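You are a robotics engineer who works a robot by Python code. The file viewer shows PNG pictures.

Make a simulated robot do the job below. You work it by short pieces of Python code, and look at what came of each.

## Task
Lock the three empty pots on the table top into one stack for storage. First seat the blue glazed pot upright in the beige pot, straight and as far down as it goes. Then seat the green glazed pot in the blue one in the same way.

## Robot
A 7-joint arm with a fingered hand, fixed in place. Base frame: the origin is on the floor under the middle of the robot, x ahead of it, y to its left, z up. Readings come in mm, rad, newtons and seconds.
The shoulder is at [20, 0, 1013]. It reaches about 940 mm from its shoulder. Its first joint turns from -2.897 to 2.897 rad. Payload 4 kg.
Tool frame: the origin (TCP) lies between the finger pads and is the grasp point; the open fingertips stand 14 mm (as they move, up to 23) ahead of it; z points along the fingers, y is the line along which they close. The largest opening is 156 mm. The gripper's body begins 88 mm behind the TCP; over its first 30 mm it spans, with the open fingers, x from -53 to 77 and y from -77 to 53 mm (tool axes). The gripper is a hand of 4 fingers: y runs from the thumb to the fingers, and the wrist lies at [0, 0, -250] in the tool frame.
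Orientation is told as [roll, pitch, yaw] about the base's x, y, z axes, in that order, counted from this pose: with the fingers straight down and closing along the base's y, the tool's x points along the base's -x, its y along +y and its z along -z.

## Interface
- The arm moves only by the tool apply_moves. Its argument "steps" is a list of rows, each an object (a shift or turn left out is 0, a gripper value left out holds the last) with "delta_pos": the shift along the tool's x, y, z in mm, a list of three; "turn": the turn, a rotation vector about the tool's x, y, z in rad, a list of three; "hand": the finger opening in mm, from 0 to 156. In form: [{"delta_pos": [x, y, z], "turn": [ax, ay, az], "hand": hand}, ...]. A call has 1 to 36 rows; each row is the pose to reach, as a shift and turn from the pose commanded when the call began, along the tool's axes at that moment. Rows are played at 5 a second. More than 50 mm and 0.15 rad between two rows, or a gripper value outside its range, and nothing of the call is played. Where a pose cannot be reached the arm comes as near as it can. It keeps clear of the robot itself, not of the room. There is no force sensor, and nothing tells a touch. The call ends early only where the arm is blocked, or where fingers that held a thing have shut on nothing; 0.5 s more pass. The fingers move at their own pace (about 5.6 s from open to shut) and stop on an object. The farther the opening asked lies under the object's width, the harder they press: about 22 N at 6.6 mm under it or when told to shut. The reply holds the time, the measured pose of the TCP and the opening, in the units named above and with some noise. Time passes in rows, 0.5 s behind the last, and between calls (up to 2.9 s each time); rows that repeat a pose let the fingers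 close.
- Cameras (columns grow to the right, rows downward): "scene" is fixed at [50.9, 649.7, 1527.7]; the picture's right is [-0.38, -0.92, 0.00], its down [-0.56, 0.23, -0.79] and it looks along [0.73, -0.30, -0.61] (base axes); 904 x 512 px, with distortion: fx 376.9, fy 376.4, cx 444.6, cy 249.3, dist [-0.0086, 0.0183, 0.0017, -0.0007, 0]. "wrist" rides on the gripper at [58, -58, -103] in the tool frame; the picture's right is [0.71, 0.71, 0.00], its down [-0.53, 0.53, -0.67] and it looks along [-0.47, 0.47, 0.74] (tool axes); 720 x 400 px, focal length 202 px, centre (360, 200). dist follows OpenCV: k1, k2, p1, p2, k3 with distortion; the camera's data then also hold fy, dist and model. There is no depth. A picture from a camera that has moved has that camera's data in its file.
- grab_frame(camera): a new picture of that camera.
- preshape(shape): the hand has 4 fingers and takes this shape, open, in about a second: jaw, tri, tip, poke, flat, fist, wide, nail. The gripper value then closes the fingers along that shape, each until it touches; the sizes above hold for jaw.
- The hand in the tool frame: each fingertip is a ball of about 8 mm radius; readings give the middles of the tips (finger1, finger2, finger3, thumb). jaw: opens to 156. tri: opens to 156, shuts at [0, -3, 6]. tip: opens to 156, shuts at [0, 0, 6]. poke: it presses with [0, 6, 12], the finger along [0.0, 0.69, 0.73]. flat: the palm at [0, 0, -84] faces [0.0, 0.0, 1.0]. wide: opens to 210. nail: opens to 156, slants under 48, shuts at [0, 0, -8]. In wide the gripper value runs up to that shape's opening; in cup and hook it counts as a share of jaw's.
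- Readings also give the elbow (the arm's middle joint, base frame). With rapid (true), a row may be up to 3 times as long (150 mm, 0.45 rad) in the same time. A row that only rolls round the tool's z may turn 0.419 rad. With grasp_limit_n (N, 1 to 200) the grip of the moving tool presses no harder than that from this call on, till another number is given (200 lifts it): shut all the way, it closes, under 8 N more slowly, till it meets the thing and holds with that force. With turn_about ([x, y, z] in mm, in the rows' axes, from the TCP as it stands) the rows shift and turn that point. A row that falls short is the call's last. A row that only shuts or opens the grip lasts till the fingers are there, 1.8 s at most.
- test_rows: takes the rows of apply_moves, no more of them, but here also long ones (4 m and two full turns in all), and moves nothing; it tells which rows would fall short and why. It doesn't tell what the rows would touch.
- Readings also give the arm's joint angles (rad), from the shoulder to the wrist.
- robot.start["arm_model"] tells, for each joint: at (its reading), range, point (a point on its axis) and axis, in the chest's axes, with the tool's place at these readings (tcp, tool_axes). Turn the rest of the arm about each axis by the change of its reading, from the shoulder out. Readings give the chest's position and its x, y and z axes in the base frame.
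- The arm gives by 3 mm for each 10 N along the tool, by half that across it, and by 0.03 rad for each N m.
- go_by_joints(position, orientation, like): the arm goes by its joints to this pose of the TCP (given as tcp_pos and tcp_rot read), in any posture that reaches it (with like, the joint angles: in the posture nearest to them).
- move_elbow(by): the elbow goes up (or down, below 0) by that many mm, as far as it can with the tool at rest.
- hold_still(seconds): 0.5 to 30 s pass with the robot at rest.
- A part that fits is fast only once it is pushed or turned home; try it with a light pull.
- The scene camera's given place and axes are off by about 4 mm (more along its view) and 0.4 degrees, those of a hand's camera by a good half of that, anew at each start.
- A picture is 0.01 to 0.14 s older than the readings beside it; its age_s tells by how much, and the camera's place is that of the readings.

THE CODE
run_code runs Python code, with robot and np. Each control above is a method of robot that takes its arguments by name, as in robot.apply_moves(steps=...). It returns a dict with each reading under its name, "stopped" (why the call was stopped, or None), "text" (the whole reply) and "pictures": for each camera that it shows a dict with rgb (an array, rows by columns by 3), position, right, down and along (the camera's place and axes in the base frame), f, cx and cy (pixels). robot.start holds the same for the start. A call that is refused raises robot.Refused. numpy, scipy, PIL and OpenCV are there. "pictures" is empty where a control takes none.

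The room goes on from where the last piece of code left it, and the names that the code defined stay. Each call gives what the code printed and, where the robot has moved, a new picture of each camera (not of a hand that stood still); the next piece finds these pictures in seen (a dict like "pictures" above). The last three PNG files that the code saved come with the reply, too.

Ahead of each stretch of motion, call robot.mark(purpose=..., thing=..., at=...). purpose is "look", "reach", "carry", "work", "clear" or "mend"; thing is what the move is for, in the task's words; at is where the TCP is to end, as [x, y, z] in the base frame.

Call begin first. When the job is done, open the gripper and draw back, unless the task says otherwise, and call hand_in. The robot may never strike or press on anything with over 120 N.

Request:
begin()

```text
The code runs in /workdir/runs/start0.
time_s: 0.0
tcp_pos: [329.1, -61.3, 1227.2]
tcp_rot: [-0.002, -0.002, -0.001]
grip_width: 156.1
shape: jaw
fingertips: [[86.2, -0.2, 6.1], [0.1, 86.1, 5.9], [-85.9, 0.1, 5.5], [-0.4, -86.3, 5.9]]
joint angles: [-1.107, -0.394, -0.871, 1.482, 2.824, -1.904, 1.738]
elbow: [1.7, -104.0, 1324.9]
chest position: [-0.6, 0.3, 1013.4]
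chest axes: [[1.0, 0.0, 0.0], [0.0, 1.0, 0.0], [0.0, 0.0, 1.0]]
at 0 s; pictures: scene, wrist
```

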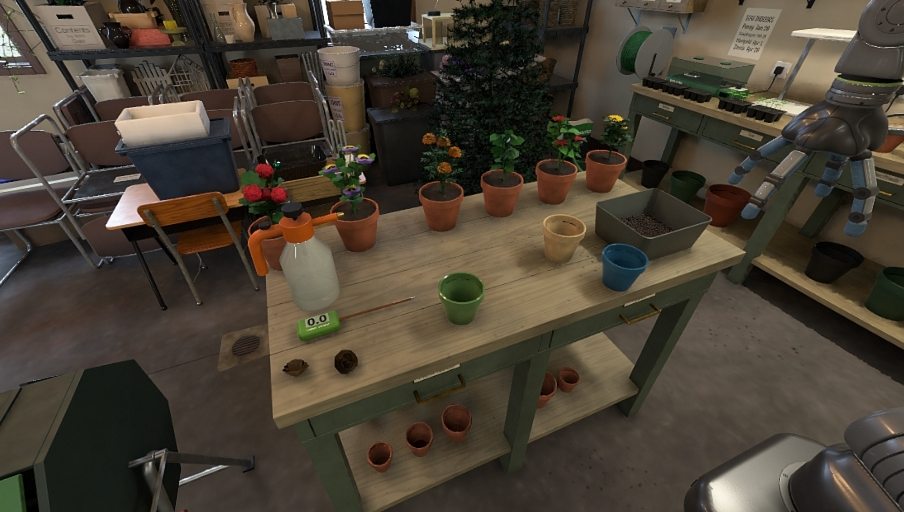

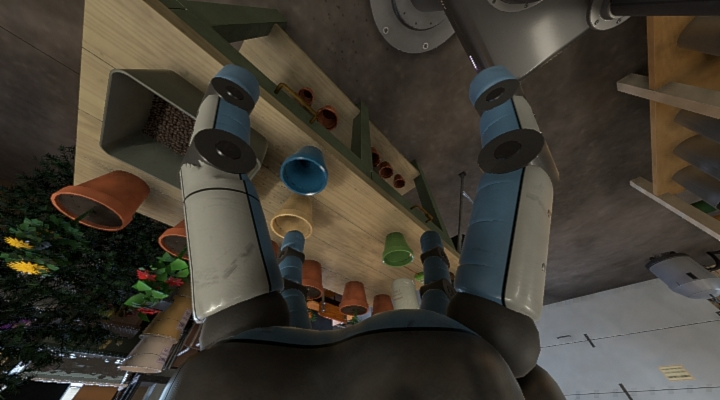

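```python
from PIL import Image
import cv2
s=robot.start
print({k:v for k,v in s.items() if k not in('pictures','text')})
for c,p in s['pictures'].items():
    print(c,{k:v for k,v in p.items() if k!='rgb'})
def crop(rgb,box,k,name):
    im=Image.fromarray(np.asarray(rgb).astype(np.uint8)).crop(box)
    im=im.resize((im.width*k,im.height*k),Image.BICUBIC); im.save(name)
sc=s['pictures']['scene']; wr=s['pictures']['wrist']
crop(sc['rgb'],(520,190,680,310),7,'a.png')
crop(sc['rgb'],(410,250,520,340),8,'b.png')
crop(wr['rgb'],(240,120,440,290),5,'c.png')
```

```text
{'stopped': None, 'time_s': 0.0, 'tcp_pos': [329.1, -61.3, 1227.2], 'tcp_rot': [-0.002, -0.002, -0.001], 'grip_width': 156.1, 'shape': 'jaw', 'fingertips': [[86.2, -0.2, 6.1], [0.1, 86.1, 5.9], [-85.9, 0.1, 5.5], [-0.4, -86.3, 5.9]], 'joint angles': [-1.107, -0.394, -0.871, 1.482, 2.824, -1.904, 1.738], 'elbow': [1.7, -104.0, 1324.9], 'chest position': [-0.6, 0.3, 1013.4], 'chest axes': [[1.0, 0.0, 0.0], [0.0, 1.0, 0.0], [0.0, 0.0, 1.0]], 'arm_model': {'at': [-1.10619, -0.39532, -0.87127, 1.48213, 2.82447, -1.90433, 1.7387], 'range': [[-2.86234, 2.86234], [-1.46608, 2.05949], [-2.56563, 2.56563], [0.03491, 2.56563], [-2.86234, 2.86234], [-2.00713, 0.95993], [-3.00197, 3.00197]], 'point': [[20.0, 0.0, -164.7], [20.0, 0.0, 0.0], [3.1, -33.6, 90.2], [-0.8, -105.1, 309.8], [98.2, -100.2, 381.6], [329.0, -61.2, 463.0], [329.0, -61.2, 393.0]], 'axis': [[0.0, 0.0, -1.0], [-0.894, 0.4481, 0.0], [-0.1725, -0.3442, 0.9229], [-0.2592, 0.9198, 0.2946], [0.9313, 0.1571, 0.3287], [0.1664, -0.9861, -0.0001], [0.0013, 0.0003, -1.0]], 'slides': [False, False, False, False, False, False, False], 'tcp': [329.3, -61.2, 212.7], 'tool_axes': [[-1.0, 0.0008, -0.0013], [0.0008, 1.0, 0.0003], [0.0013, 0.0003, -1.0]]}}
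scene {'position': array([  50.9,  649.7, 1527.7]), 'right': array([-0.3829, -0.9238,  0.    ]), 'down': array([-0.5612,  0.2326, -0.7943]), 'along': array([ 0.7338, -0.3042, -0.6075]), 'f': 376.9, 'cx': 444.6, 'cy': 249.3, 'fy': 376.4, 'dist': array([-0.0086,  0.0183,  0.0017, -0.0007,  0.    ]), 'model': 'radial', 'age_s': 0.046}
wrist {'position': array([ 270.7, -119. , 1329.2]), 'right': array([-0.7068,  0.7074, -0.0023]), 'down': array([0.5251, 0.5269, 0.6683]), 'along': array([ 0.474 ,  0.4711, -0.744 ]), 'f': 201.8, 'cx': 360.0, 'cy': 200.0, 'age_s': 0.029}
at 0 s; pictures: a.png, b.png, c.png
```

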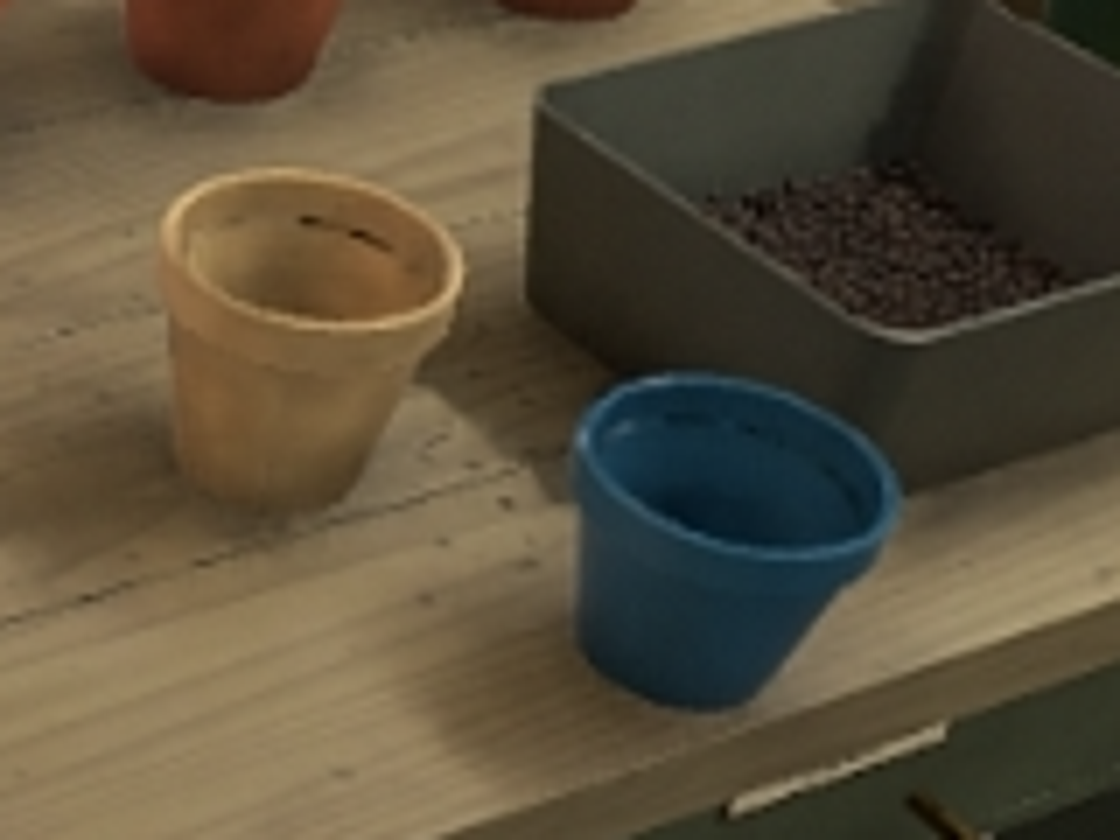

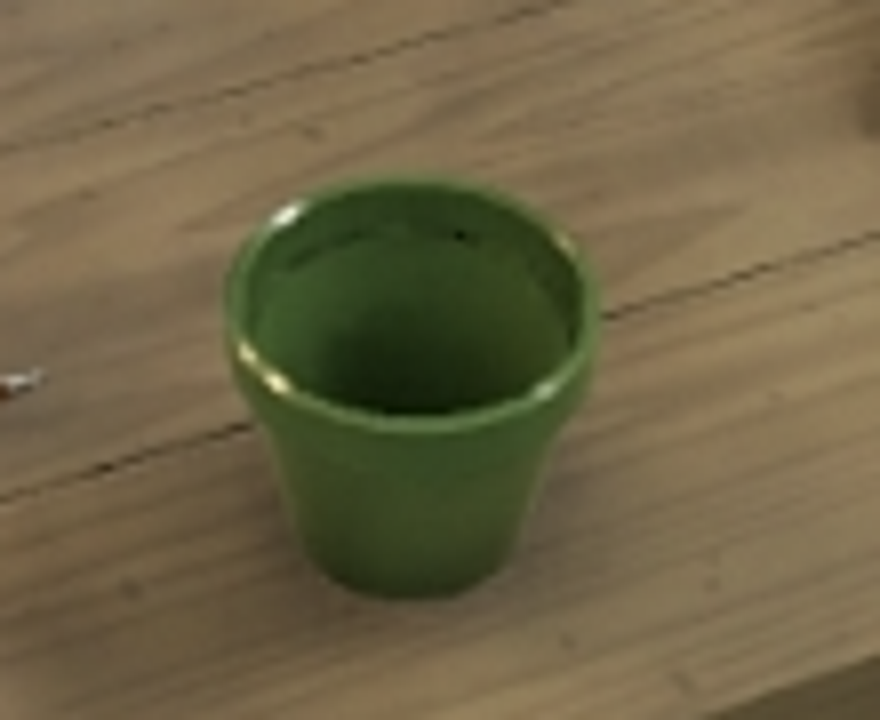

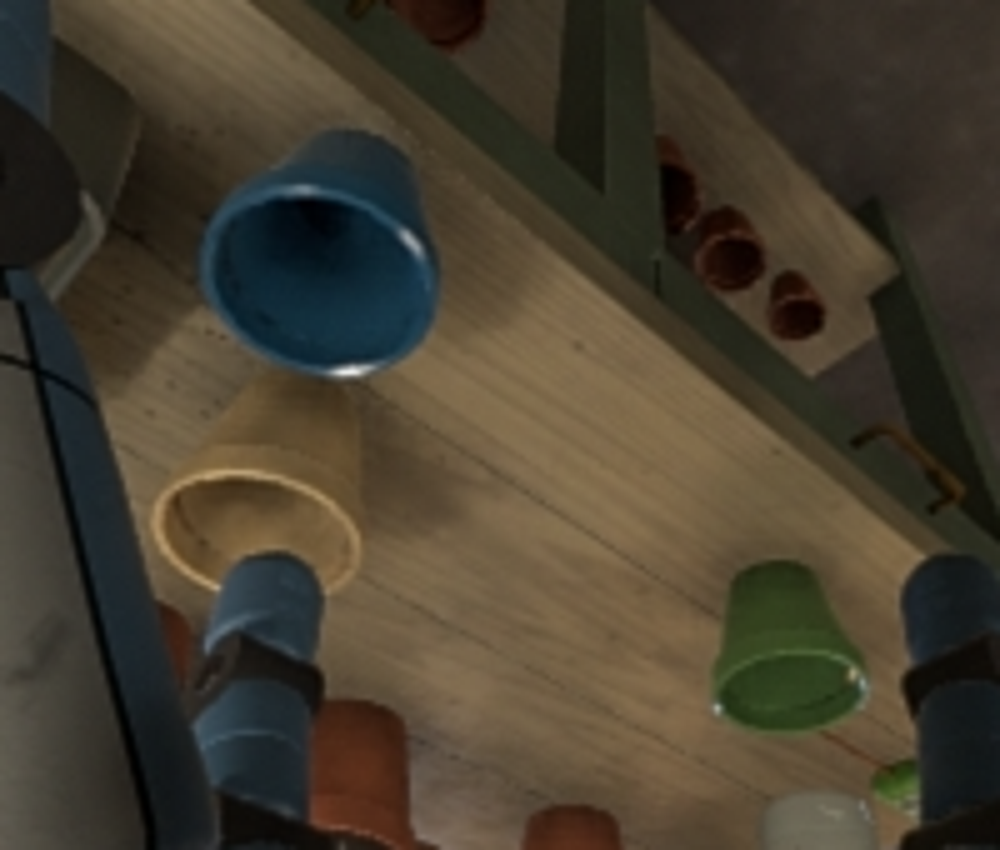

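```python
from scipy.optimize import least_squares
from scipy.spatial.transform import Rotation as Rot
from PIL import ImageDraw
def proj(cam,P):
    P=np.atleast_2d(P)-np.array(cam['position'])
    z=P@np.array(cam['along']); x=P@np.array(cam['right'])/z; y=P@np.array(cam['down'])/z
    if 'dist' in cam:
        k1,k2,p1,p2,k3=cam['dist']; r2=x*x+y*y; f=1+k1*r2+k2*r2**2+k3*r2**3
        x,y=x*f+2*p1*x*y+p2*(r2+2*x*x), y*f+p1*(r2+2*y*y)+2*p2*x*y
    return np.stack([cam['cx']+cam['f']*x, cam['cy']+cam.get('fy',cam['f'])*y],1)
def ray(cam,uv):
    uv=np.atleast_2d(np.array(uv,float))
    K=np.array([[cam['f'],0,cam['cx']],[0,cam.get('fy',cam['f']),cam['cy']],[0,0,1]])
    n=cv2.undistortPoints(uv[:,None,:],K,np.array(cam.get('dist',np.zeros(5)),float))[:,0]
    d=n[:,:1]*np.array(cam['right'])+n[:,1:]*np.array(cam['down'])+np.array(cam['along'])
    return d/np.linalg.norm(d,axis=1,keepdims=True)
def onz(cam,uv,z):
    d=ray(cam,uv); p=np.array(cam['position']); return p+d*((z-p[2])/d[:,2:3])
def circ(c,r,n=360):
    t=np.linspace(0,2*np.pi,n); return np.stack([c[0]+r*np.cos(t),c[1]+r*np.sin(t),c[2]+0*t],1)
def dist2(cam,pts,c,r):
    q=proj(cam,circ(c,r,1440)); return np.min(np.linalg.norm(q[None]-pts[:,None],axis=2),1)
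A=lambda p:np.array(p)/7+[520,190]; B=lambda p:np.array(p)/8+[410,250]; C=lambda p:np.array(p)/5+[240,120]
obs={'blue':(A([(585,447),(620,397),(690,379),(780,395),(860,445),(890,505),(860,544),(790,554),(700,537),(620,495)]),
             C([(211,260),(240,207),(300,190),(370,207),(412,242),(431,290),(405,347),(345,371),(280,356),(230,310)])),
     'beige':(A([(170,240),(200,192),(280,174),(370,192),(440,235),(457,275),(420,314),(340,326),(250,312),(190,277)]),
             C([(160,520),(185,484),(240,472),(300,485),(345,517),(357,550),(340,580),(200,578),(172,552)])),
     'green':(B([(237,310),(287,213),(400,182),(500,200),(565,245),(590,310),(545,390),(420,424),(330,411),(278,383)]),
             C([(718,700),(740,665),(790,651),(840,659),(864,685),(840,714),(780,726),(735,720)]))}
fit={}
for k,(ps,pw) in obs.items():
    c0=onz(sc,ps.mean(0),950)[0]
    def res(p):
        out=[]
        for cam,pts in((sc,ps),(wr,pw)):
            Q=onz(cam,pts,p[2]); out+=list(np.linalg.norm(Q[:,:2]-p[:2],axis=1)-p[3])
        return out
    r=least_squares(res,[*c0,55]); fit[k]=r.x; print(k,r.x.round(1),np.round(r.fun,1))
```

```text
blue [540.  -22.6 965.4  48.1] [ 1.1 -2.7 -0.3  1.1  0.1  1.3  2.1  0.6  0.   0.9  0.1 -0.3 -1.1 -1.1
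 -1.2 -1.4 -1.2  1.7  1.3 -1.1]
beige [691.7  45.1 978.2  51.6] [-0.7 -2.4 -1.2 -1.2  1.   2.5  1.8  0.4  2.   1.3  0.2 -1.2 -1.8 -2.
 -1.5 -1.  -0.4  3.   1.1]
green [596.6 384.8 961.5  47.8] [-0.8 -1.2 -1.4 -0.4  0.9  2.   3.2  1.8  2.1  1.6  1.9 -1.1 -3.3 -4.2
 -1.3 -0.9 -2.2  3.4]
at 0 s; pictures: none, as the robot has not moved
```

```python
bot={'blue':(A([(580,645),(610,682),(660,705),(705,711),(745,700)]),C([(312,140),(345,129),(380,136),(405,158)])),
     'beige':(A([(178,465),(210,495),(270,511),(320,504),(345,487)]),None),
     'green':(B([(315,560),(350,588),(410,600),(470,587),(505,555)]),C([(735,578),(755,564),(780,560),(808,570)]))}
for k,(ps,pw) in bot.items():
    c=fit[k]
    def res(p):
        out=[]
        for cam,pts in((sc,ps),(wr,pw)):
            if pts is None: continue
            Q=onz(cam,pts,p[0]); out+=list(np.linalg.norm(Q[:,:2]-c[:2],axis=1)-p[1])
        return out
    r=least_squares(res,[870,33]); print(k,r.x.round(1),np.round(r.fun,1))
# table front edge: top edge
for z in (860,870,880,890):
    print(z,onz(sc,[(275,419),(745,253)],z).round(0).tolist(), onz(sc,A([(445,838),(1118,590)]),z).round(0).tolist(), onz(wr,C([(250,0),(930,555)]),z).round(0).tolist())
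print(onz(sc,[(597,204),(650,239),(712,219),(660,189)],960).round())
crop(sc['rgb'],(230,100,760,440),3,'a.png')
```

```text
blue [877.   29.9] [-0.4 -0.2  0.1  1.1  2.2  0.8 -0.6 -0.9 -2. ]
beige [877.6  34.7] [-0.7  0.4  0.  -0.2  0.5]
green [882.2  36.8] [-1.4  1.9  3.2  2.9  0.4 -1.3  0.2 -0.6 -5.3]
860 [[503.0, 799.0, 860.0], [511.0, -479.0, 860.0]] [[507.0, 97.0, 860.0], [514.0, -227.0, 860.0]] [[509.0, -111.0, 860.0], [507.0, 453.0, 860.0]]
870 [[497.0, 796.0, 870.0], [505.0, -462.0, 870.0]] [[501.0, 106.0, 870.0], [507.0, -214.0, 870.0]] [[503.0, -111.0, 870.0], [502.0, 441.0, 870.0]]
880 [[490.0, 794.0, 880.0], [498.0, -445.0, 880.0]] [[494.0, 114.0, 880.0], [500.0, -201.0, 880.0]] [[498.0, -111.0, 880.0], [497.0, 429.0, 880.0]]
890 [[483.0, 792.0, 890.0], [491.0, -428.0, 890.0]] [[487.0, 122.0, 890.0], [493.0, -187.0, 890.0]] [[493.0, -112.0, 890.0], [492.0, 417.0, 890.0]]
[[ 768. -135.  960.]
 [ 575. -141.  960.]
 [ 582. -375.  960.]
 [ 767. -381.  960.]]
at 0 s; pictures: a.png
```

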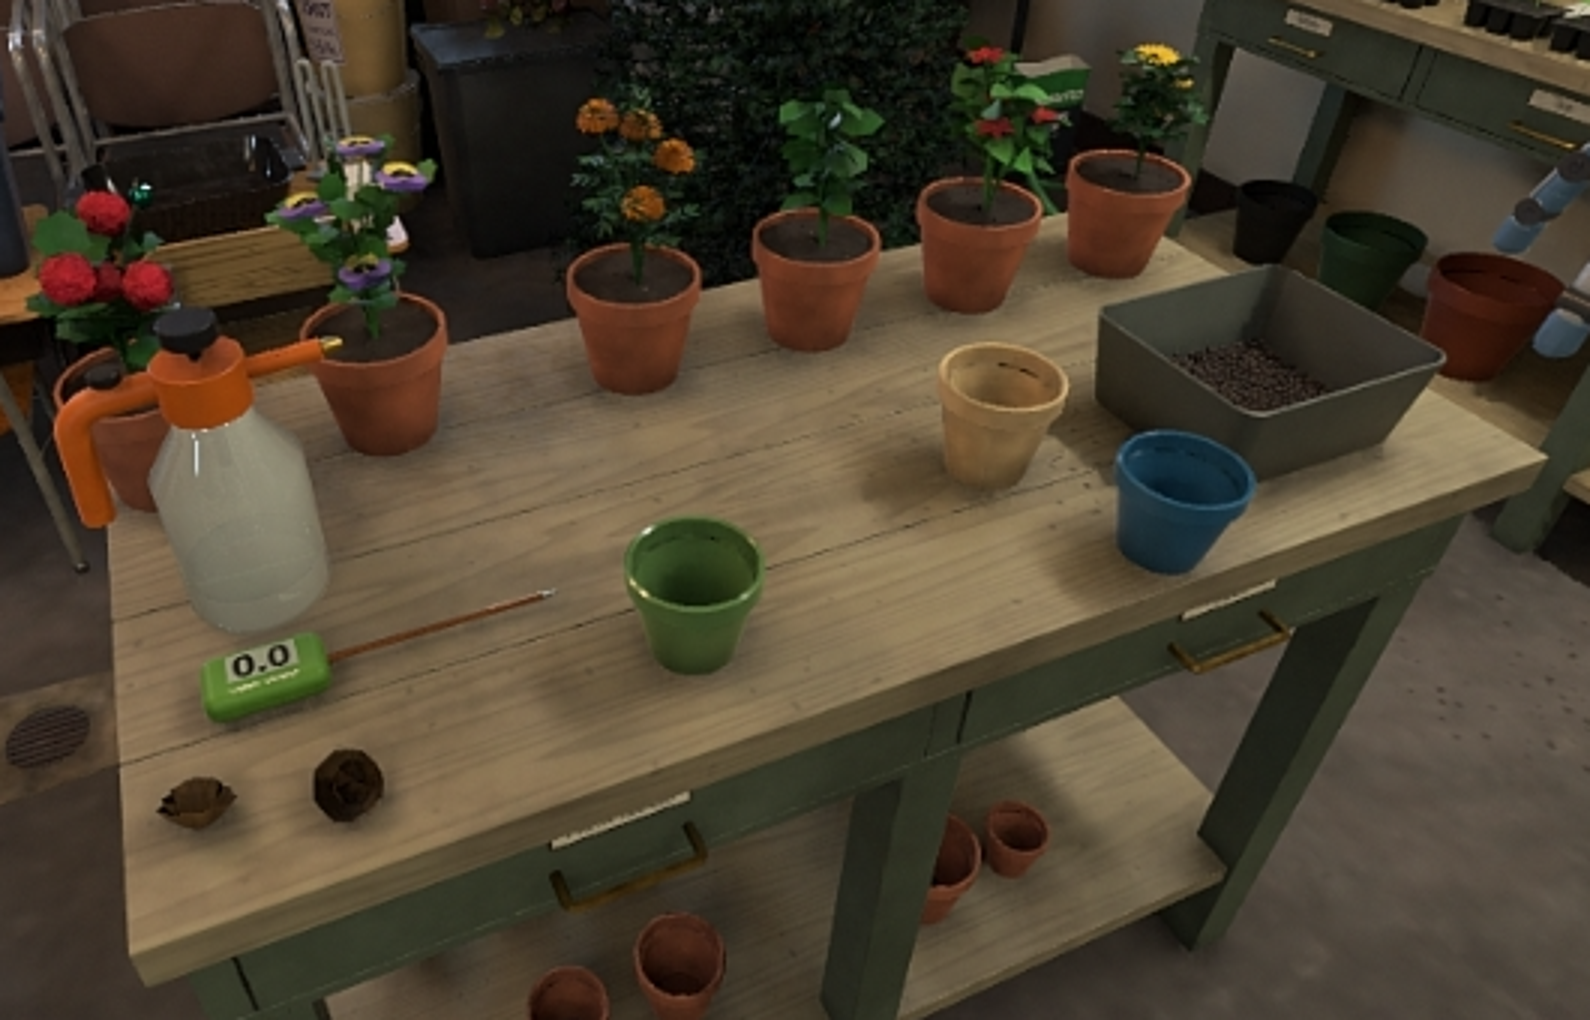

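```python
R0=np.diag([-1.,1,-1])
def RM(rpy): return Rot.from_euler('xyz',rpy).as_matrix()@R0
def RPY(R): return Rot.from_matrix(R@R0).as_euler('xyz')
cmd={'p':np.array([329.2,-61.2,1226.6]),'R':RM([0,-0.001,-0.001])}
def rows_for(poses):
    out=[]
    for p,R,h in poses:
        r={'delta_pos':(cmd['R'].T@(np.array(p)-cmd['p'])).tolist(),'turn':Rot.from_matrix(cmd['R'].T@R).as_rotvec().tolist()}
        if h is not None: r['hand']=float(h)
        out.append(r)
    return out
for th in (0,0.3,0.42):
    for p,yaw in (([535,-22,970],0),([686,45,1110],0.06),([686,45,1000],0.06),([591,381,968],0.55)):
        r=robot.test_rows(steps=rows_for([(p,RM([0,-th,yaw]),None)]))
        print(th,p,r['text'])
```

```text
0 [535, -22, 970] every row is in reach
fingertips at the last pose, as now bent (base frame): [[449.0, -22.0, 963.0], [535.0, 64.0, 963.0], [621.0, -22.0, 963.0], [535.0, -108.0, 963.0]]
0 [686, 45, 1110] would fall short: row 1 (row 1: joint 1, 6 at its end (1 is at the shoulder); short by 99.0 mm and 0.0 rad; no clear posture reaches the last pose from here; it does with the tool turned by [0.035, -0.524, 0.0] rad about the base axes)
fingertips at the last pose, as now bent (base frame): [[600.0, 40.0, 1103.0], [681.0, 131.0, 1103.0], [772.0, 50.0, 1103.0], [691.0, -41.0, 1103.0]]
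0 [686, 45, 1000] would fall short: row 1 (row 1: joint 1 at its end (1 is at the shoulder); short by 44.0 mm and 0.0 rad; no clear posture reaches the last pose from here; it does with the tool turned by [0.017, -0.262, 0.0] rad about the base axes)
fingertips at the last pose, as now bent (base frame): [[600.0, 40.0, 993.0], [681.0, 131.0, 993.0], [772.0, 50.0, 993.0], [691.0, -41.0, 993.0]]
0 [591, 381, 968] would fall short: row 1 (row 1: joint 1 at its end (1 is at the shoulder); short by 186.0 mm and 0.175 rad; no clear posture reaches the last pose from here; it does with the tool turned by [0.506, -0.122, 0.0] rad about the base axes)
fingertips at the last pose, as now bent (base frame): [[518.0, 336.0, 961.0], [546.0, 455.0, 962.0], [664.0, 426.0, 962.0], [636.0, 308.0, 961.0]]
0.3 [535, -22, 970] every row is in reach
fingertips at the last pose, as now bent (base frame): [[455.0, -22.0, 938.0], [537.0, 64.0, 964.0], [619.0, -22.0, 989.0], [537.0, -108.0, 964.0]]
0.3 [686, 45, 1110] every row is in reach
fingertips at the last pose, as now bent (base frame): [[606.0, 40.0, 1078.0], [683.0, 131.0, 1104.0], [770.0, 50.0, 1129.0], [693.0, -41.0, 1104.0]]
0.3 [686, 45, 1000] every row is in reach
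fingertips at the last pose, as now bent (base frame): [[606.0, 40.0, 968.0], [683.0, 131.0, 994.0], [770.0, 50.0, 1019.0], [693.0, -40.0, 994.0]]
0.3 [591, 381, 968] would fall short: row 1 (row 1: joint 1 at its end (1 is at the shoulder); short by 116.0 mm and 0.122 rad; another posture of the arm reaches the last pose)
fingertips at the last pose, as now bent (base frame): [[523.0, 339.0, 936.0], [548.0, 455.0, 962.0], [663.0, 425.0, 987.0], [638.0, 309.0, 962.0]]
0.42 [535, -22, 970] every row is in reach
fingertips at the last pose, as now bent (base frame): [[459.0, -22.0, 929.0], [538.0, 64.0, 964.0], [616.0, -22.0, 999.0], [538.0, -108.0, 964.0]]
0.42 [686, 45, 1110] every row is in reach
fingertips at the last pose, as now bent (base frame): [[610.0, 41.0, 1069.0], [683.0, 131.0, 1104.0], [767.0, 50.0, 1139.0], [694.0, -40.0, 1104.0]]
0.42 [686, 45, 1000] every row is in reach
fingertips at the last pose, as now bent (base frame): [[610.0, 41.0, 959.0], [683.0, 131.0, 994.0], [767.0, 50.0, 1029.0], [694.0, -40.0, 994.0]]
0.42 [591, 381, 968] would fall short: row 1 (row 1: joint 1 at its end (1 is at the shoulder); short by 85.0 mm and 0.087 rad; another posture of the arm reaches the last pose)
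fingertips at the last pose, as now bent (base frame): [[526.0, 341.0, 927.0], [548.0, 456.0, 962.0], [660.0, 424.0, 997.0], [638.0, 309.0, 962.0]]
at 0 s; pictures: scene, wrist
```

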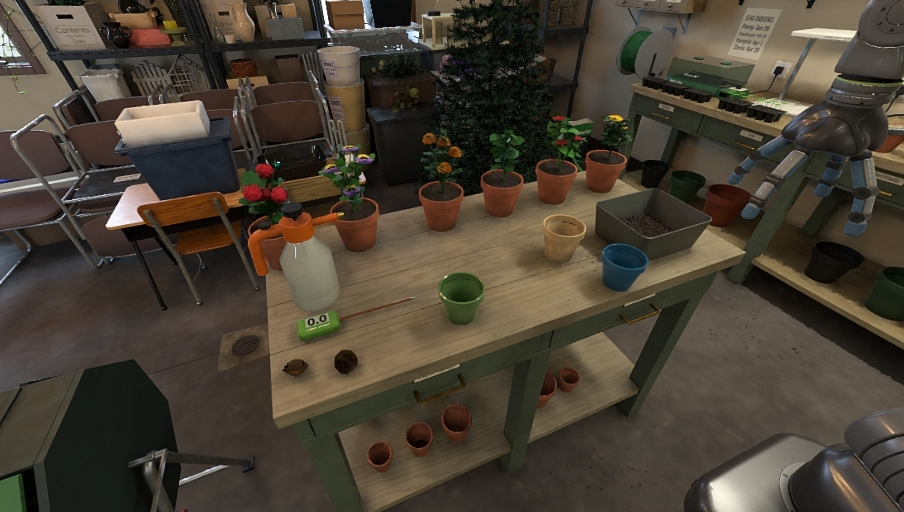

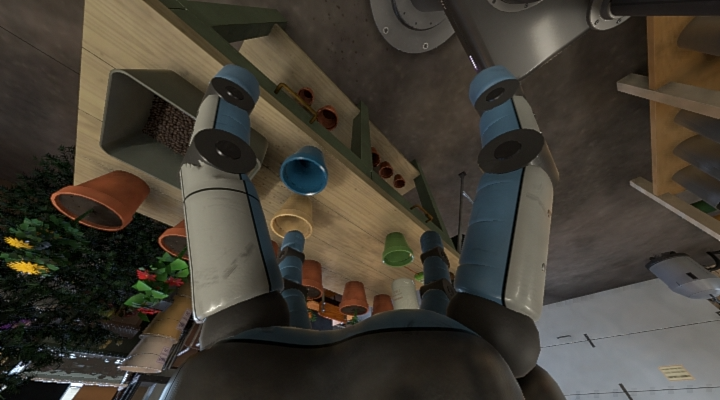

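```python
am=s['arm_model']; q0=np.array(am['at']); rng=np.array(am['range']); CH=np.array([0,0,1013.4])
def fk(q,full=False):
    R=np.eye(3); t=np.zeros(3); pts=[]
    for i in range(7):
        a=np.array(am['axis'][i]); a=a/np.linalg.norm(a); p=np.array(am['point'][i])
        pts.append(R@p+t+CH)
        Ri=Rot.from_rotvec(a*(q[i]-q0[i])).as_matrix(); t=R@(p-Ri@p)+t; R=R@Ri
    P=R@np.array(am['tcp'])+t+CH; RR=R@np.array(am['tool_axes']).T
    return (P,RR,pts) if full else (P,RR)
def ik(p,R,qi,w=0.3):
    def res(q):
        P,RR=fk(q); return np.r_[P-p,300*Rot.from_matrix(RR.T@R).as_rotvec(),w*(q-qi)]
    r=least_squares(res,np.clip(qi,rng[:,0]+1e-3,rng[:,1]-1e-3),bounds=(rng[:,0],rng[:,1]))
    return r.x,np.linalg.norm(r.fun[:6])
rs=np.random.RandomState(0)
T={'preblue':([510,-22,1040],0),'blue':([535,-22,970],0),'hi':([686,45,1110],0.06),'seat':([686,45,1000],0.06),'green':([591,381,968],0.55)}
for k in('preblue','green'):
    p,yaw=T[k]; sol=[]
    for i in range(40):
        q,e=ik(np.array(p),RM([0,-0.38,yaw]),rs.uniform(rng[:,0],rng[:,1]))
        if e<0.5: sol.append(q)
    sol.sort(key=lambda q:q[0]); print(k)
    for q in sol: print(q.round(2),fk(q,True)[2][3].round())
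```

```text
preblue
[-2.14 -1.47 -0.94  1.85  1.56 -1.89  2.41] [ 220. -254. 1069.]
[-1.99 -1.22 -1.1   1.85  1.78 -1.64  2.38] [ 172. -261. 1141.]
[-1.77 -0.73 -1.32  1.85  2.22 -1.2   2.19] [  96. -198. 1263.]
[-1.62 -0.3  -1.47  1.86 -0.41  0.96 -1.3 ] [  61.  -92. 1325.]
[-1.61 -0.28 -1.48  1.85  2.76 -0.95  1.82] [  61.  -85. 1327.]
[-1.59 -0.21 -1.51  1.85  2.86 -0.93  1.74] [  58.  -64. 1333.]
[-1.59 -0.21 -1.51  1.85  2.86 -0.93  1.74] [  58.  -64. 1333.]
[-1.42  0.27 -1.66  1.86  0.41  0.96 -1.93] [  69.   77. 1328.]
[-1.18  0.92 -1.9   1.85 -2.   -1.39  0.74] [ 148.  221. 1219.]
[-1.1   1.11 -1.99  1.85 -1.84 -1.56  0.68] [ 181.  239. 1171.]
[-0.94  0.   -0.99  1.86  0.03  0.91 -1.64] [  57.   -2. 1339.]
[-0.51  0.   -0.57  1.86  0.03  0.91 -1.64] [  57.   -2. 1339.]
[-0.39  0.   -0.45  1.86  0.03  0.91 -1.64] [  57.   -2. 1339.]
[-0.32  0.   -0.37  1.86  0.03  0.91 -1.64] [  57.   -2. 1339.]
[ 0.28  0.    0.22  1.86  0.03  0.91 -1.64] [  57.   -2. 1339.]
[ 0.43  0.    0.38  1.86  0.03  0.91 -1.64] [  57.   -2. 1339.]
[ 0.66  0.    0.61  1.86  0.03  0.91 -1.64] [  57.   -2. 1339.]
[ 0.83  0.    0.78  1.86  0.03  0.91 -1.64] [  57.   -2. 1339.]
[ 1.18  1.17  2.01  1.85  1.82 -1.58  2.37] [ 162. -258. 1157.]
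[ 1.26  1.01  1.94  1.85  1.96 -1.44  2.32] [ 136. -245. 1198.]
[ 1.26  1.01  1.94  1.85  1.96 -1.43  2.32] [ 136. -244. 1199.]
[ 1.3   0.92  1.9   1.85  2.04 -1.36  2.29] [ 122. -233. 1220.]
[ 1.38  0.7   1.81  1.85  2.25 -1.18  2.17] [  94. -193. 1268.]
[ 1.44  0.55  1.76  1.85  2.41 -1.09  2.07] [  78. -159. 1294.]
[ 1.48  0.42  1.71  1.85  2.57 -1.01  1.96] [  68. -126. 1312.]
[ 1.5   0.37  1.69  1.85  2.64 -0.99  1.9 ] [  65. -110. 1319.]
[ 1.5   0.36  1.69  1.85  2.65 -0.98  1.9 ] [  65. -109. 1319.]
[ 1.52  0.3   1.67  1.86 -0.41  0.96 -1.3 ] [  61.  -92. 1325.]
[ 1.55  0.21  1.63  1.85  2.86 -0.93  1.74] [  58.  -64. 1333.]
[ 1.72 -0.27  1.48  1.86  0.41  0.96 -1.93] [  69.   77. 1328.]
[ 1.96 -0.93  1.24  1.86 -2.   -1.39  0.74] [ 149.  221. 1218.]
[ 2.07 -1.16  1.13  1.86 -1.8  -1.61  0.67] [ 189.  241. 1158.]
[ 2.1  -1.22  1.1   1.86 -1.75 -1.67  0.66] [ 200.  242. 1141.]
green
[-1.22  1.32 -1.75  1.13 -1.55 -1.5   1.08] [ 163.  282. 1100.]
[-1.09  1.61 -2.2   1.13 -1.05 -1.77  1.15] [ 197.  276. 1022.]
[-1.07  0.82 -0.88  1.13 -2.42 -1.07  1.27] [ 167.  209. 1218.]
[-1.02  1.7  -2.38  1.13 -0.86 -1.86  1.22] [214. 264. 999.]
[-1.01  0.77 -0.75  1.13 -2.55 -1.04  1.32] [ 173.  196. 1227.]
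[-0.81  0.69 -0.38  1.13 -2.86 -0.98  1.47] [ 191.  161. 1242.]
[-0.62  0.66 -0.05  1.14  0.02  0.96 -1.54] [ 208.  133. 1247.]
[-0.62  0.66 -0.04  1.14  0.01  0.96 -1.53] [ 208.  132. 1247.]
[-0.61  0.66 -0.03  1.14  0.    0.96 -1.53] [ 209.  131. 1247.]
[-0.61  0.66 -0.02  1.14 -0.    0.96 -1.53] [ 209.  131. 1247.]
[-0.61  0.66 -0.02  1.14 -0.01  0.96 -1.53] [ 209.  130. 1247.]
[-0.6   0.66 -0.01  1.14 -0.01  0.96 -1.52] [ 210.  130. 1247.]
[-0.6   0.66 -0.01  1.14 -0.02  0.96 -1.52] [ 210.  129. 1247.]
[-0.6   0.66 -0.01  1.14 -0.02  0.96 -1.52] [ 210.  129. 1247.]
[-0.6   0.66 -0.    1.14 -0.02  0.96 -1.52] [ 210.  129. 1247.]
[-0.59  0.66  0.01  1.14 -0.03  0.96 -1.51] [ 211.  128. 1247.]
[-0.4   0.68  0.33  1.13  2.86 -0.98  1.75] [ 230.  103. 1243.]
[-0.29  0.72  0.53  1.13  2.7  -1.    1.83] [ 243.   87. 1238.]
[-0.17  1.7   2.38  1.13  0.83 -1.87  2.  ] [337.  82. 998.]
[-0.14  0.8   0.84  1.13  2.43 -1.07  1.95] [ 266.   62. 1221.]
[-0.08  0.86  0.99  1.13  2.29 -1.12  2.01] [ 278.   51. 1210.]
[-0.07  0.88  1.02  1.13  2.26 -1.13  2.02] [ 280.   49. 1207.]
[-0.02  0.94  1.16  1.13  2.13 -1.18  2.06] [ 292.   40. 1193.]
[ 1.91 -1.17  1.62  1.13 -1.78 -1.36  1.09] [ 156.  270. 1140.]
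at 0 s; pictures: none, as the robot has not moved
```

```python
TH=0.36
pre=np.array([515,-22.5,1035.])
for qi in ([1.44,0.55,1.76,1.85,2.41,-1.09,2.07],[1.5,0.37,1.69,1.85,2.64,-0.99,1.9]):
    q1,e=ik(pre,RM([0,-TH,0]),np.array(qi)); print(q1.round(2),e)
    for a in np.linspace(0,1,11):
        P,R,pts=fk(q0+(q1-q0)*a,True); print(round(a,1),P.round(),RPY(R).round(2),pts[3].round())
q=q1
for p,yaw in (([535,-22,970],0),([535,-22,1090],0),([686,45,1090],0.06),([686,45,1000],0.06),([670,45,1060],0.06),([630,220,1060],0.3),([575,370,1030],0.55),([591,381,968],0.55),([591,381,1080],0.55),([686,45,1115],0.06)):
    q,e=ik(np.array(p),RM([0,-TH,yaw]),q); print(p,q.round(2),round(e,2))
```

```text
[ 1.38  0.56  1.71  1.83  2.41 -1.1   2.06] 7.738050259433878e-05
0.0 [ 329.  -61. 1226.] [ 0. -0. -0.] [-1.000e+00 -1.050e+02  1.323e+03]
0.1 [ 343.  -40. 1229.] [-0.16 -0.08 -0.03] [  -8.  -65. 1334.]
0.2 [ 366.  -23. 1215.] [-0.3  -0.12 -0.03] [ 1.000e+00 -2.900e+01  1.339e+03]
0.3 [ 395.  -12. 1184.] [-0.41 -0.12 -0.02] [  23.   -3. 1341.]
0.4 [ 424.   -9. 1142.] [-0.48 -0.09  0.  ] [  52.    9. 1340.]
0.5 [ 449.  -11. 1093.] [-0.49 -0.06  0.02] [  83.    7. 1335.]
0.6 [ 468.  -14. 1047.] [-0.45 -0.03  0.05] [ 109.  -11. 1329.]
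0.7 [ 481.  -16. 1010.] [-0.37 -0.04  0.07] [ 126.  -41. 1321.]
0.8 [493. -16. 992.] [-0.26 -0.1   0.07] [ 130.  -79. 1312.]
0.9 [505. -16. 999.] [-0.13 -0.2   0.05] [ 117. -121. 1302.]
1.0 [ 515.  -23. 1035.] [ 0.   -0.36 -0.  ] [  88. -159. 1292.]
[ 1.42  0.38  1.61  1.83  2.63 -1.    1.91] 0.00014977026136458386
0.0 [ 329.  -61. 1226.] [ 0. -0. -0.] [-1.000e+00 -1.050e+02  1.323e+03]
0.1 [ 341.  -42. 1231.] [-0.12 -0.09 -0.02] [ -12.  -69. 1332.]
0.2 [ 363.  -25. 1221.] [-0.24 -0.14 -0.02] [  -8.  -36. 1338.]
0.3 [ 390.  -13. 1197.] [-0.33 -0.16 -0.01] [   6.  -10. 1341.]
0.4 [ 418.   -8. 1161.] [-0.38 -0.15  0.01] [  29.    5. 1341.]
0.5 [ 444.   -9. 1119.] [-0.4  -0.13  0.03] [  54.    8. 1339.]
0.6 [ 465.  -13. 1077.] [-0.37 -0.11  0.05] [ 7.700e+01 -1.000e+00  1.336e+03]
0.7 [ 481.  -16. 1041.] [-0.3  -0.12  0.05] [  94.  -22. 1332.]
0.8 [ 493.  -18. 1019.] [-0.21 -0.16  0.05] [ 101.  -50. 1327.]
0.9 [ 505.  -19. 1016.] [-0.11 -0.24  0.04] [  95.  -82. 1322.]
1.0 [ 515.  -23. 1035.] [ 0.   -0.36  0.  ] [  75. -112. 1316.]
[535, -22, 970] [ 1.2   0.47  1.39  1.88  2.49 -0.88  2.01] 0.0
[535, -22, 1090] [ 1.28  0.42  1.57  1.63  2.6  -1.17  1.9 ] 0.0
[686, 45, 1090] [ 0.42  0.84  1.18  0.87  2.24 -1.45  1.9 ] 0.0
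[686, 45, 1000] [ 0.53  0.87  1.16  1.15  2.22 -1.23  2.  ] 0.0
[670, 45, 1060] [ 0.53  0.8   1.21  1.09  2.26 -1.34  1.97] 0.0
[630, 220, 1060] [ 0.27  0.8   1.23  1.11  2.24 -1.34  2.02] 0.0
[575, 370, 1030] [-0.01  0.87  1.22  1.08  2.18 -1.32  2.02] 0.0
[591, 381, 968] [-0.04  0.96  1.16  1.1   2.13 -1.22  2.05] 0.0
[591, 381, 1080] [-0.18  0.92  1.19  0.75  2.16 -1.48  1.9 ] 0.0
[686, 45, 1115] [ 0.35  0.84  1.18  0.75  2.23 -1.52  1.86] 0.0
at 0 s; pictures: none, as the robot has not moved
```

```python
def show(r):
    print(r['stopped'],r['time_s'],r['tcp_pos'],r['tcp_rot'],r['grip_width'],'\n tips',r['fingertips'],'\n q',r['joint angles'],'\n cmd',cmd['p'].round(1),RPY(cmd['R']).round(3))
TH=0.36
pre=np.array([510,-22.5,1055.])
q1,e=ik(pre,RM([0,-TH,0]),np.array([1.5,0.33,1.69,1.85,2.68,-0.99,1.9])); print(q1.round(2),e)
robot.mark(purpose='reach',thing='blue glazed pot',at=[535,-22.5,971])
r=robot.preshape(shape='tip'); show(r)
r=robot.go_by_joints(position=pre.tolist(),orientation=[0,-TH,0],like=q1.tolist())
cmd={'p':pre.copy(),'R':RM([0,-TH,0])}; show(r)
```

```text
[ 1.49  0.35  1.67  1.8   2.68 -1.04  1.87] 7.337177665669482e-05
None 0.9 [329.1, -61.3, 1227.2] [-0.002, -0.002, -0.001] 156.2 
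 tips [[112.4, -0.2, -8.7], [0.1, 86.1, 5.9], [-111.9, -0.4, -9.7], [-0.4, -86.3, 5.9]] 
 q [-1.107, -0.394, -0.871, 1.482, 2.824, -1.904, 1.738] 
 cmd [ 329.2  -61.2 1226.6] [ 0.    -0.001 -0.001]
None 7.3 [510.9, -22.9, 1054.7] [-0.001, -0.36, 0.003] 155.9 
 tips [[114.3, 0.0, -12.0], [0.1, 86.1, 5.9], [-115.7, -0.9, -12.1], [-0.4, -86.3, 5.9]] 
 q [1.484, 0.356, 1.674, 1.801, 2.674, -1.045, 1.871] 
 cmd [ 510.   -22.5 1055. ] [ 0.   -0.36  0.  ]
at 7 s; pictures: scene, wrist
```

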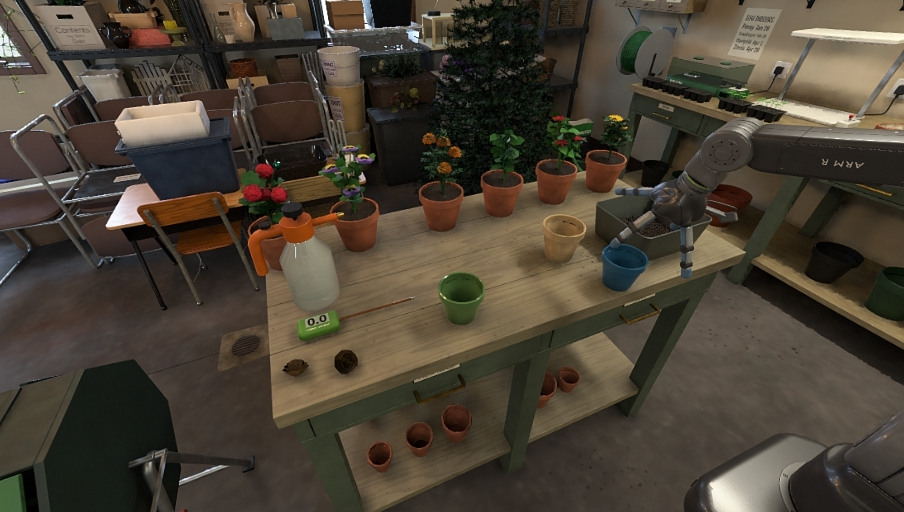

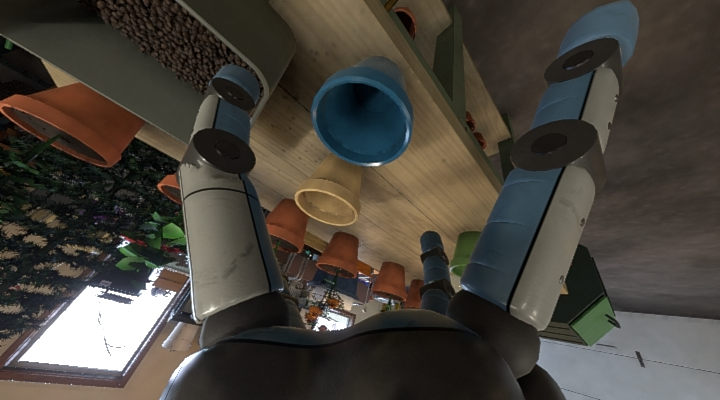

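```python
w1=seen['wrist']; s1=seen['scene']
def avg(camname,n=6):
    fr=[robot.grab_frame(camera=camname)['pictures'][camname] for i in range(n)]
    c=dict(fr[0]); c['rgb']=np.mean([f['rgb'] for f in fr],0)
    for k in('position','right','down','along'): c[k]=np.mean([f[k] for f in fr],0)
    return c
print({k:v for k,v in w1.items() if k!='rgb'})
crop(w1['rgb'],(300,45,425,175),8,'a.png')
crop(w1['rgb'],(285,145,375,235),10,'b.png')
```

```text
{'position': array([ 418.7,  -80.9, 1130.4]), 'right': array([-0.6642,  0.7041, -0.2512]), 'down': array([0.2544, 0.5288, 0.8097]), 'along': array([ 0.7029,  0.4739, -0.5304]), 'f': 201.8, 'cx': 360.0, 'cy': 200.0, 'age_s': 0.024}
at 7 s; pictures: a.png, b.png
```

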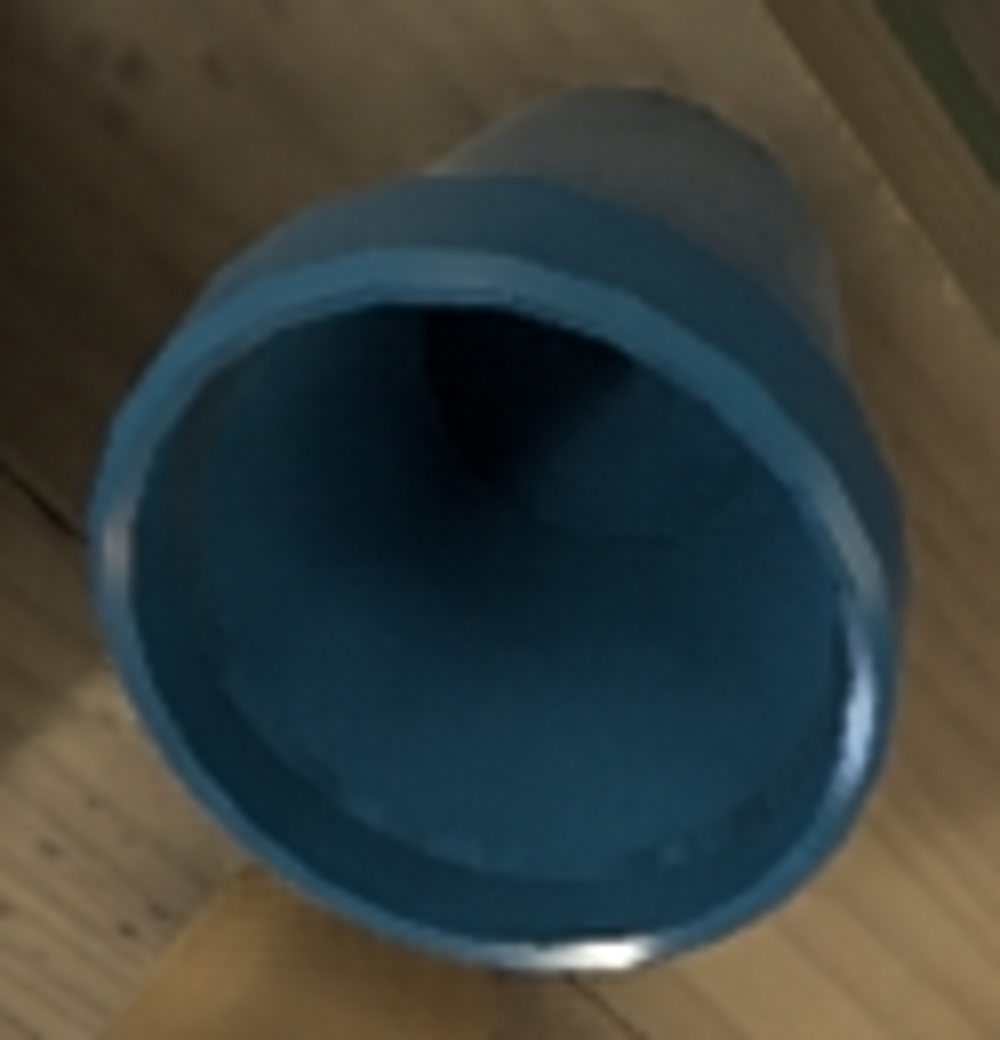

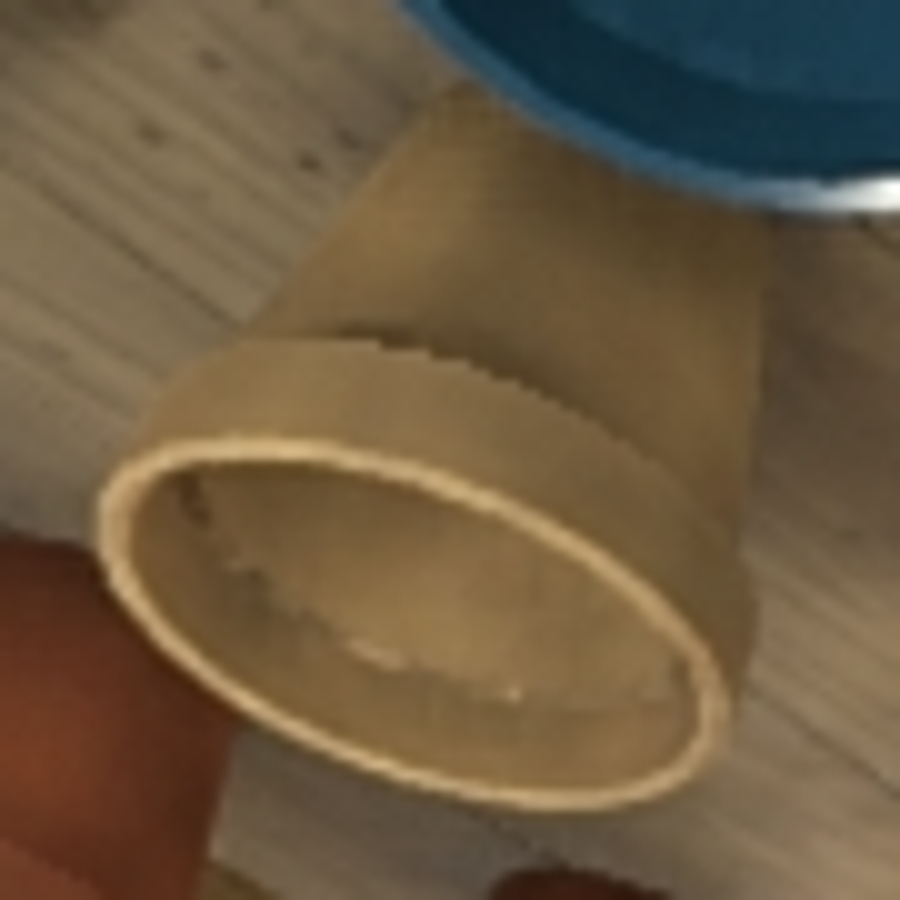

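```python
A1=lambda p:np.array(p)/8+[300,45]; B1=lambda p:np.array(p)/10+[285,145]
b_out=A1([(88,540),(110,430),(190,320),(290,268),(420,246),(600,280),(740,368),(830,470),(885,590),(890,720),(840,850),(740,930),(570,973),(400,947),(260,868),(150,745)])
b_in=A1([(132,560),(160,440),(240,350),(330,315),(430,304),(560,325),(700,398),(790,490),(843,620),(835,760),(770,865),(680,920),(550,941),(400,920),(260,835),(165,700)])
b_mid=A1([(112,550),(135,435),(215,335),(310,291),(425,275),(580,302),(720,383),(810,480),(864,605),(862,740),(805,858),(710,925),(560,957),(400,934),(260,852),(157,722)])
e_mid=B1([(115,530),(150,467),(260,448),(400,472),(520,517),(640,595),(712,700),(680,775),(570,800),(400,772),(260,710),(160,625)])
def fitc(views,x0,fixz=None):
    def res(p):
        out=[]
        z=p[2] if fixz is None else fixz
        for cam,pts,w in views:
            Q=onz(cam,pts,z); out+=list(w*(np.linalg.norm(Q[:,:2]-p[:2],axis=1)-p[3]))
        return out+[0 if fixz is None else p[2]-fixz]
    r=least_squares(res,x0); return r.x.round(1),np.sqrt(np.mean(r.fun**2)).round(2)
for k,m in(('blue',b_mid),('beige',e_mid)):
    print(k,'all',fitc([(sc,obs[k][0],.5),(wr,obs[k][1],.5),(w1,m,1)],fit[k]))
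    print(k,'sc+w1',fitc([(sc,obs[k][0],.5),(w1,m,1)],fit[k]))
    print(k,'w0+w1',fitc([(wr,obs[k][1],.5),(w1,m,1)],fit[k]))
    for z in (960,965,970,975,980):
        print(z,[fitc([v],fit[k],z) for v in [(sc,obs[k][0],1),(wr,obs[k][1],1),(w1,m,1)]])
```

```text
blue all (array([542.9, -22.1, 965.7,  48.5]), np.float64(1.1))
blue sc+w1 (array([543.3, -22. , 965.7,  48.6]), np.float64(1.14))
blue w0+w1 (array([539.1, -24.1, 971.6,  46.9]), np.float64(0.73))
960 [(array([543.7, -29.2, 960. ,  49. ]), np.float64(0.95)), (array([545.1, -21. , 960. ,  48.5]), np.float64(0.76)), (array([548.4, -19.9, 960. ,  50.3]), np.float64(0.41))]
965 [(array([539.4, -23.3, 965. ,  48.6]), np.float64(0.94)), (array([541.4, -22.3, 965. ,  47.8]), np.float64(0.75)), (array([544.6, -21.7, 965. ,  48.9]), np.float64(0.4))]
970 [(array([535.1, -17.3, 970. ,  48.1]), np.float64(0.93)), (array([537.7, -23.7, 970. ,  47.2]), np.float64(0.74)), (array([540.8, -23.5, 970. ,  47.4]), np.float64(0.39))]
975 [(array([530.7, -11.3, 975. ,  47.7]), np.float64(0.92)), (array([534. , -25. , 975. ,  46.5]), np.float64(0.73)), (array([536.9, -25.3, 975. ,  45.9]), np.float64(0.37))]
980 [(array([526.4,  -5.3, 980. ,  47.3]), np.float64(0.91)), (array([530.2, -26.3, 980. ,  45.8]), np.float64(0.72)), (array([533.1, -27.1, 980. ,  44.4]), np.float64(0.36))]
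beige all (array([692. ,  45.9, 980.7,  51.5]), np.float64(1.29))
beige sc+w1 (array([692.3,  46.1, 980.6,  51.6]), np.float64(1.46))
beige w0+w1 (array([686.5,  42.6, 984.3,  50.3]), np.float64(0.4))
960 [(array([710.9,  25. , 960. ,  53.5]), np.float64(0.8)), (array([715.8,  54. , 960. ,  54.1]), np.float64(0.5)), (array([731.2,  63.2, 960. ,  58.6]), np.float64(0.54))]
965 [(array([705.1,  30.5, 965. ,  53.1]), np.float64(0.8)), (array([709.8,  51.7, 965. ,  53.4]), np.float64(0.49)), (array([722. ,  59. , 965. ,  56.9]), np.float64(0.53))]
970 [(array([699.3,  36. , 970. ,  52.6]), np.float64(0.79)), (array([703.7,  49.3, 970. ,  52.7]), np.float64(0.48)), (array([712.8,  54.7, 970. ,  55.2]), np.float64(0.51))]
975 [(array([693.5,  41.5, 975. ,  52.1]), np.float64(0.78)), (array([697.7,  47. , 975. ,  51.9]), np.float64(0.48)), (array([703.6,  50.5, 975. ,  53.5]), np.float64(0.49))]
980 [(array([687.7,  47. , 980. ,  51.7]), np.float64(0.78)), (array([691.7,  44.7, 980. ,  51.2]), np.float64(0.47)), (array([694.5,  46.3, 980. ,  51.8]), np.float64(0.48))]
at 7 s; pictures: none, as the robot has not moved
```

```python
def adj(cam,d):
    # d: shift (right,down,along), rotvec in camera axes
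    M=np.stack([cam['right'],cam['down'],cam['along']],1); c=dict(cam)
    c['position']=np.array(cam['position'])+M@d[:3]; M2=M@Rot.from_rotvec(d[3:6]).as_matrix()
    c['right'],c['down'],c['along']=M2.T; return c
def pixres(cam,pts,c,r):
    Q=onz(cam,pts,c[2]); sg=np.sign(np.linalg.norm(Q[:,:2]-c[:2],axis=1)-r)
    q=proj(cam,circ(c,r,721)); i=np.argmin(np.linalg.norm(q[None,:-1]-pts[:,None],axis=2),1)
    t=q[i+1]-q[i-1 if False else (i-1)%720]; t/=np.linalg.norm(t,axis=1,keepdims=True)
    d=pts-q[i]; return d[:,0]*t[:,1]-d[:,1]*t[:,0]
OB=[('blue','s',sc,obs['blue'][0]),('blue','w',wr,obs['blue'][1]),('blue','w',w1,b_mid),
    ('beige','s',sc,obs['beige'][0]),('beige','w',wr,obs['beige'][1]),('beige','w',w1,e_mid),
    ('green','s',sc,obs['green'][0]),('green','w',wr,obs['green'][1])]
def bundle(OB,init):
    names=list(init)
    def res(x):
        ds,dw=x[:6],x[6:12]; out=[ds/np.array([2.5,2.5,4,.005,.005,.005]),dw/np.array([1.5,1.5,2.2,.003,.003,.003])]
        for k,t,cam,pts in OB:
            p=x[12+4*names.index(k):][:4]
            out.append(pixres(adj(cam,ds if t=='s' else dw),pts,p[:3],p[3])/0.6)
        return np.concatenate(out)
    r=least_squares(res,np.r_[np.zeros(12),np.concatenate([init[k] for k in names])],x_scale=np.r_[[1,1,1,.002,.002,.002]*2,np.ones(4*len(names))])
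    sd=np.sqrt(np.diag(np.linalg.inv(r.jac.T@r.jac)))
    print('ds',r.x[:6].round(4),'dw',r.x[6:12].round(4),'rms px',0.6*np.sqrt(np.mean(r.fun[12:]**2)))
    o={}
    for i,k in enumerate(names): o[k]=r.x[12+4*i:][:4]; print(k,o[k].round(1),sd[12+4*i:][:4].round(1))
    return o,r.x[:6],r.x[6:12]
F,ds,dw=bundle(OB,fit)
W1=adj(w1,dw); S0=adj(sc,ds); W0=adj(wr,dw)
b=F['blue']
print('out',fitc([(W1,b_out,1)],b,b[2]-1),'in',fitc([(W1,b_in,1)],b,b[2]-.5))
def fitzr(views,c,x0):
    def res(p): return np.concatenate([pixres(cam,pts,np.array([c[0],c[1],p[0]]),p[1]) for cam,pts in views])
    r=least_squares(res,x0); return r.x.round(1),np.sqrt(np.mean(r.fun**2)).round(2)
print('blue collar',fitzr([(W1,A1([(250,245),(330,197),(430,175),(530,177),(640,212),(740,275),(830,370),(895,490),(908,570)])),(S0,A([(650,562),(720,585),(790,592),(840,585)]))],b,[950,50]))
print('blue base',fitzr([(W1,A1([(545,105),(620,87),(700,103),(770,155),(812,220)])),(S0,bot['blue'][0]),(W0,bot['blue'][1])],b,[877,30]))
e=F['beige']
print('beige collar',fitzr([(W1,B1([(180,368),(250,338),(350,339),(450,360),(550,398),(640,452),(750,590)])),(S0,A([(250,355),(320,370),(380,368)]))],e,[960,50]))
print('beige base',fitzr([(S0,bot['beige'][0])],e,[877,30]))
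print('beige out',fitc([(W1,B1([(98,530),(140,455),(260,437),(404,460),(526,505),(648,585),(728,705),(690,786),(570,811),(396,783),(254,720),(150,632)]),1)],e,e[2]-.5))
print('beige in',fitc([(W1,B1([(132,530),(162,480),(260,460),(396,483),(515,528),(632,603),(697,700),(668,765),(570,790),(404,762),(266,700),(170,617)]),1)],e,e[2]-.5))
print('green base',fitzr([(S0,bot['green'][0]),(W0,bot['green'][1])],F['green'],[877,30]))
```

```text
ds [ 8.8900e-02 -1.2141e+00  1.0200e+00  3.8000e-03 -1.0000e-04  2.3000e-03] dw [ 9.8960e-01  1.5980e-01 -2.7028e+00 -1.7000e-03 -7.0000e-04 -2.1000e-03] rms px 0.293164266380265
blue [540.9 -22.8 968.2  48.3] [1.8 1.7 1.8 0.4]
beige [691.   45.2 982.5  51.5] [2.3 1.8 1.7 0.4]
green [596.7 383.8 965.3  48.2] [2.4 2.1 2.1 0.5]
out (array([542.2, -22.3, 967.2,  51.6]), np.float64(0.28)) in (array([541.4, -22.7, 967.7,  45.8]), np.float64(0.48))
blue collar (array([953.6,  51.1]), np.float64(0.29))
blue base (array([882.6,  32.2]), np.float64(0.27))
beige collar (array([963.8,  54.2]), np.float64(0.38))
beige base (array([882.3,  33.5]), np.float64(0.27))
beige out (array([692.9,  46.3, 982. ,  55.5]), np.float64(0.98))
beige in (array([691.3,  45.6, 982. ,  48.3]), np.float64(0.46))
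green base (array([880.8,  32.2]), np.float64(0.3))
at 7 s; pictures: none, as the robot has not moved
```

```python
from scipy.spatial.transform import Slerp
cmd['h']=156.
def ease(a): return a*a*(3-2*a)
def play(poses,**kw):
    r=robot.apply_moves(steps=rows_for(poses),**kw)
    p,R,h=poses[-1]; cmd['p']=np.array(p,float); cmd['R']=R
    hs=[x[2] for x in poses if x[2] is not None]
    if hs: cmd['h']=hs[-1]
    show(r)
    if r['stopped']: print(r['text'])
    return r
def line(p,R=None,h=None,n=6,e=ease):
    R=cmd['R'] if R is None else R; sl=Slerp([0,1],Rot.from_matrix([cmd['R'],R])); out=[]
    for i in range(1,n+1):
        a=e(i/n); out.append((cmd['p']+(np.array(p)-cmd['p'])*a,sl(a).as_matrix(),None if h is None else cmd['h']+(h-cmd['h'])*i/n))
    return out
def tipsW(r): return np.array(r['tcp_pos'])+np.array(r['fingertips'])@RM(r['tcp_rot']).T
r=play(line([536,-22.7,975.5],h=120,n=8))
print(tipsW(r).round(1))
```

```text
None 9.5 [536.8, -22.7, 977.1] [-0.001, -0.36, 0.003] 118.4 
 tips [[107.4, -0.5, -4.9], [0.4, 68.2, 5.9], [-106.6, -0.1, -5.1], [0.0, -68.0, 6.0]] 
 q [1.22, 0.515, 1.445, 1.866, 2.433, -0.925, 2.039] 
 cmd [536.  -22.7 975.5] [ 0.   -0.36  0.  ]
[[ 434.6  -23.5  943.9]
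 [ 538.3   45.5  971.4]
 [ 634.8  -22.5 1019.4]
 [ 539.1  -90.7  971.5]]
at 9 s; pictures: scene, wrist
```

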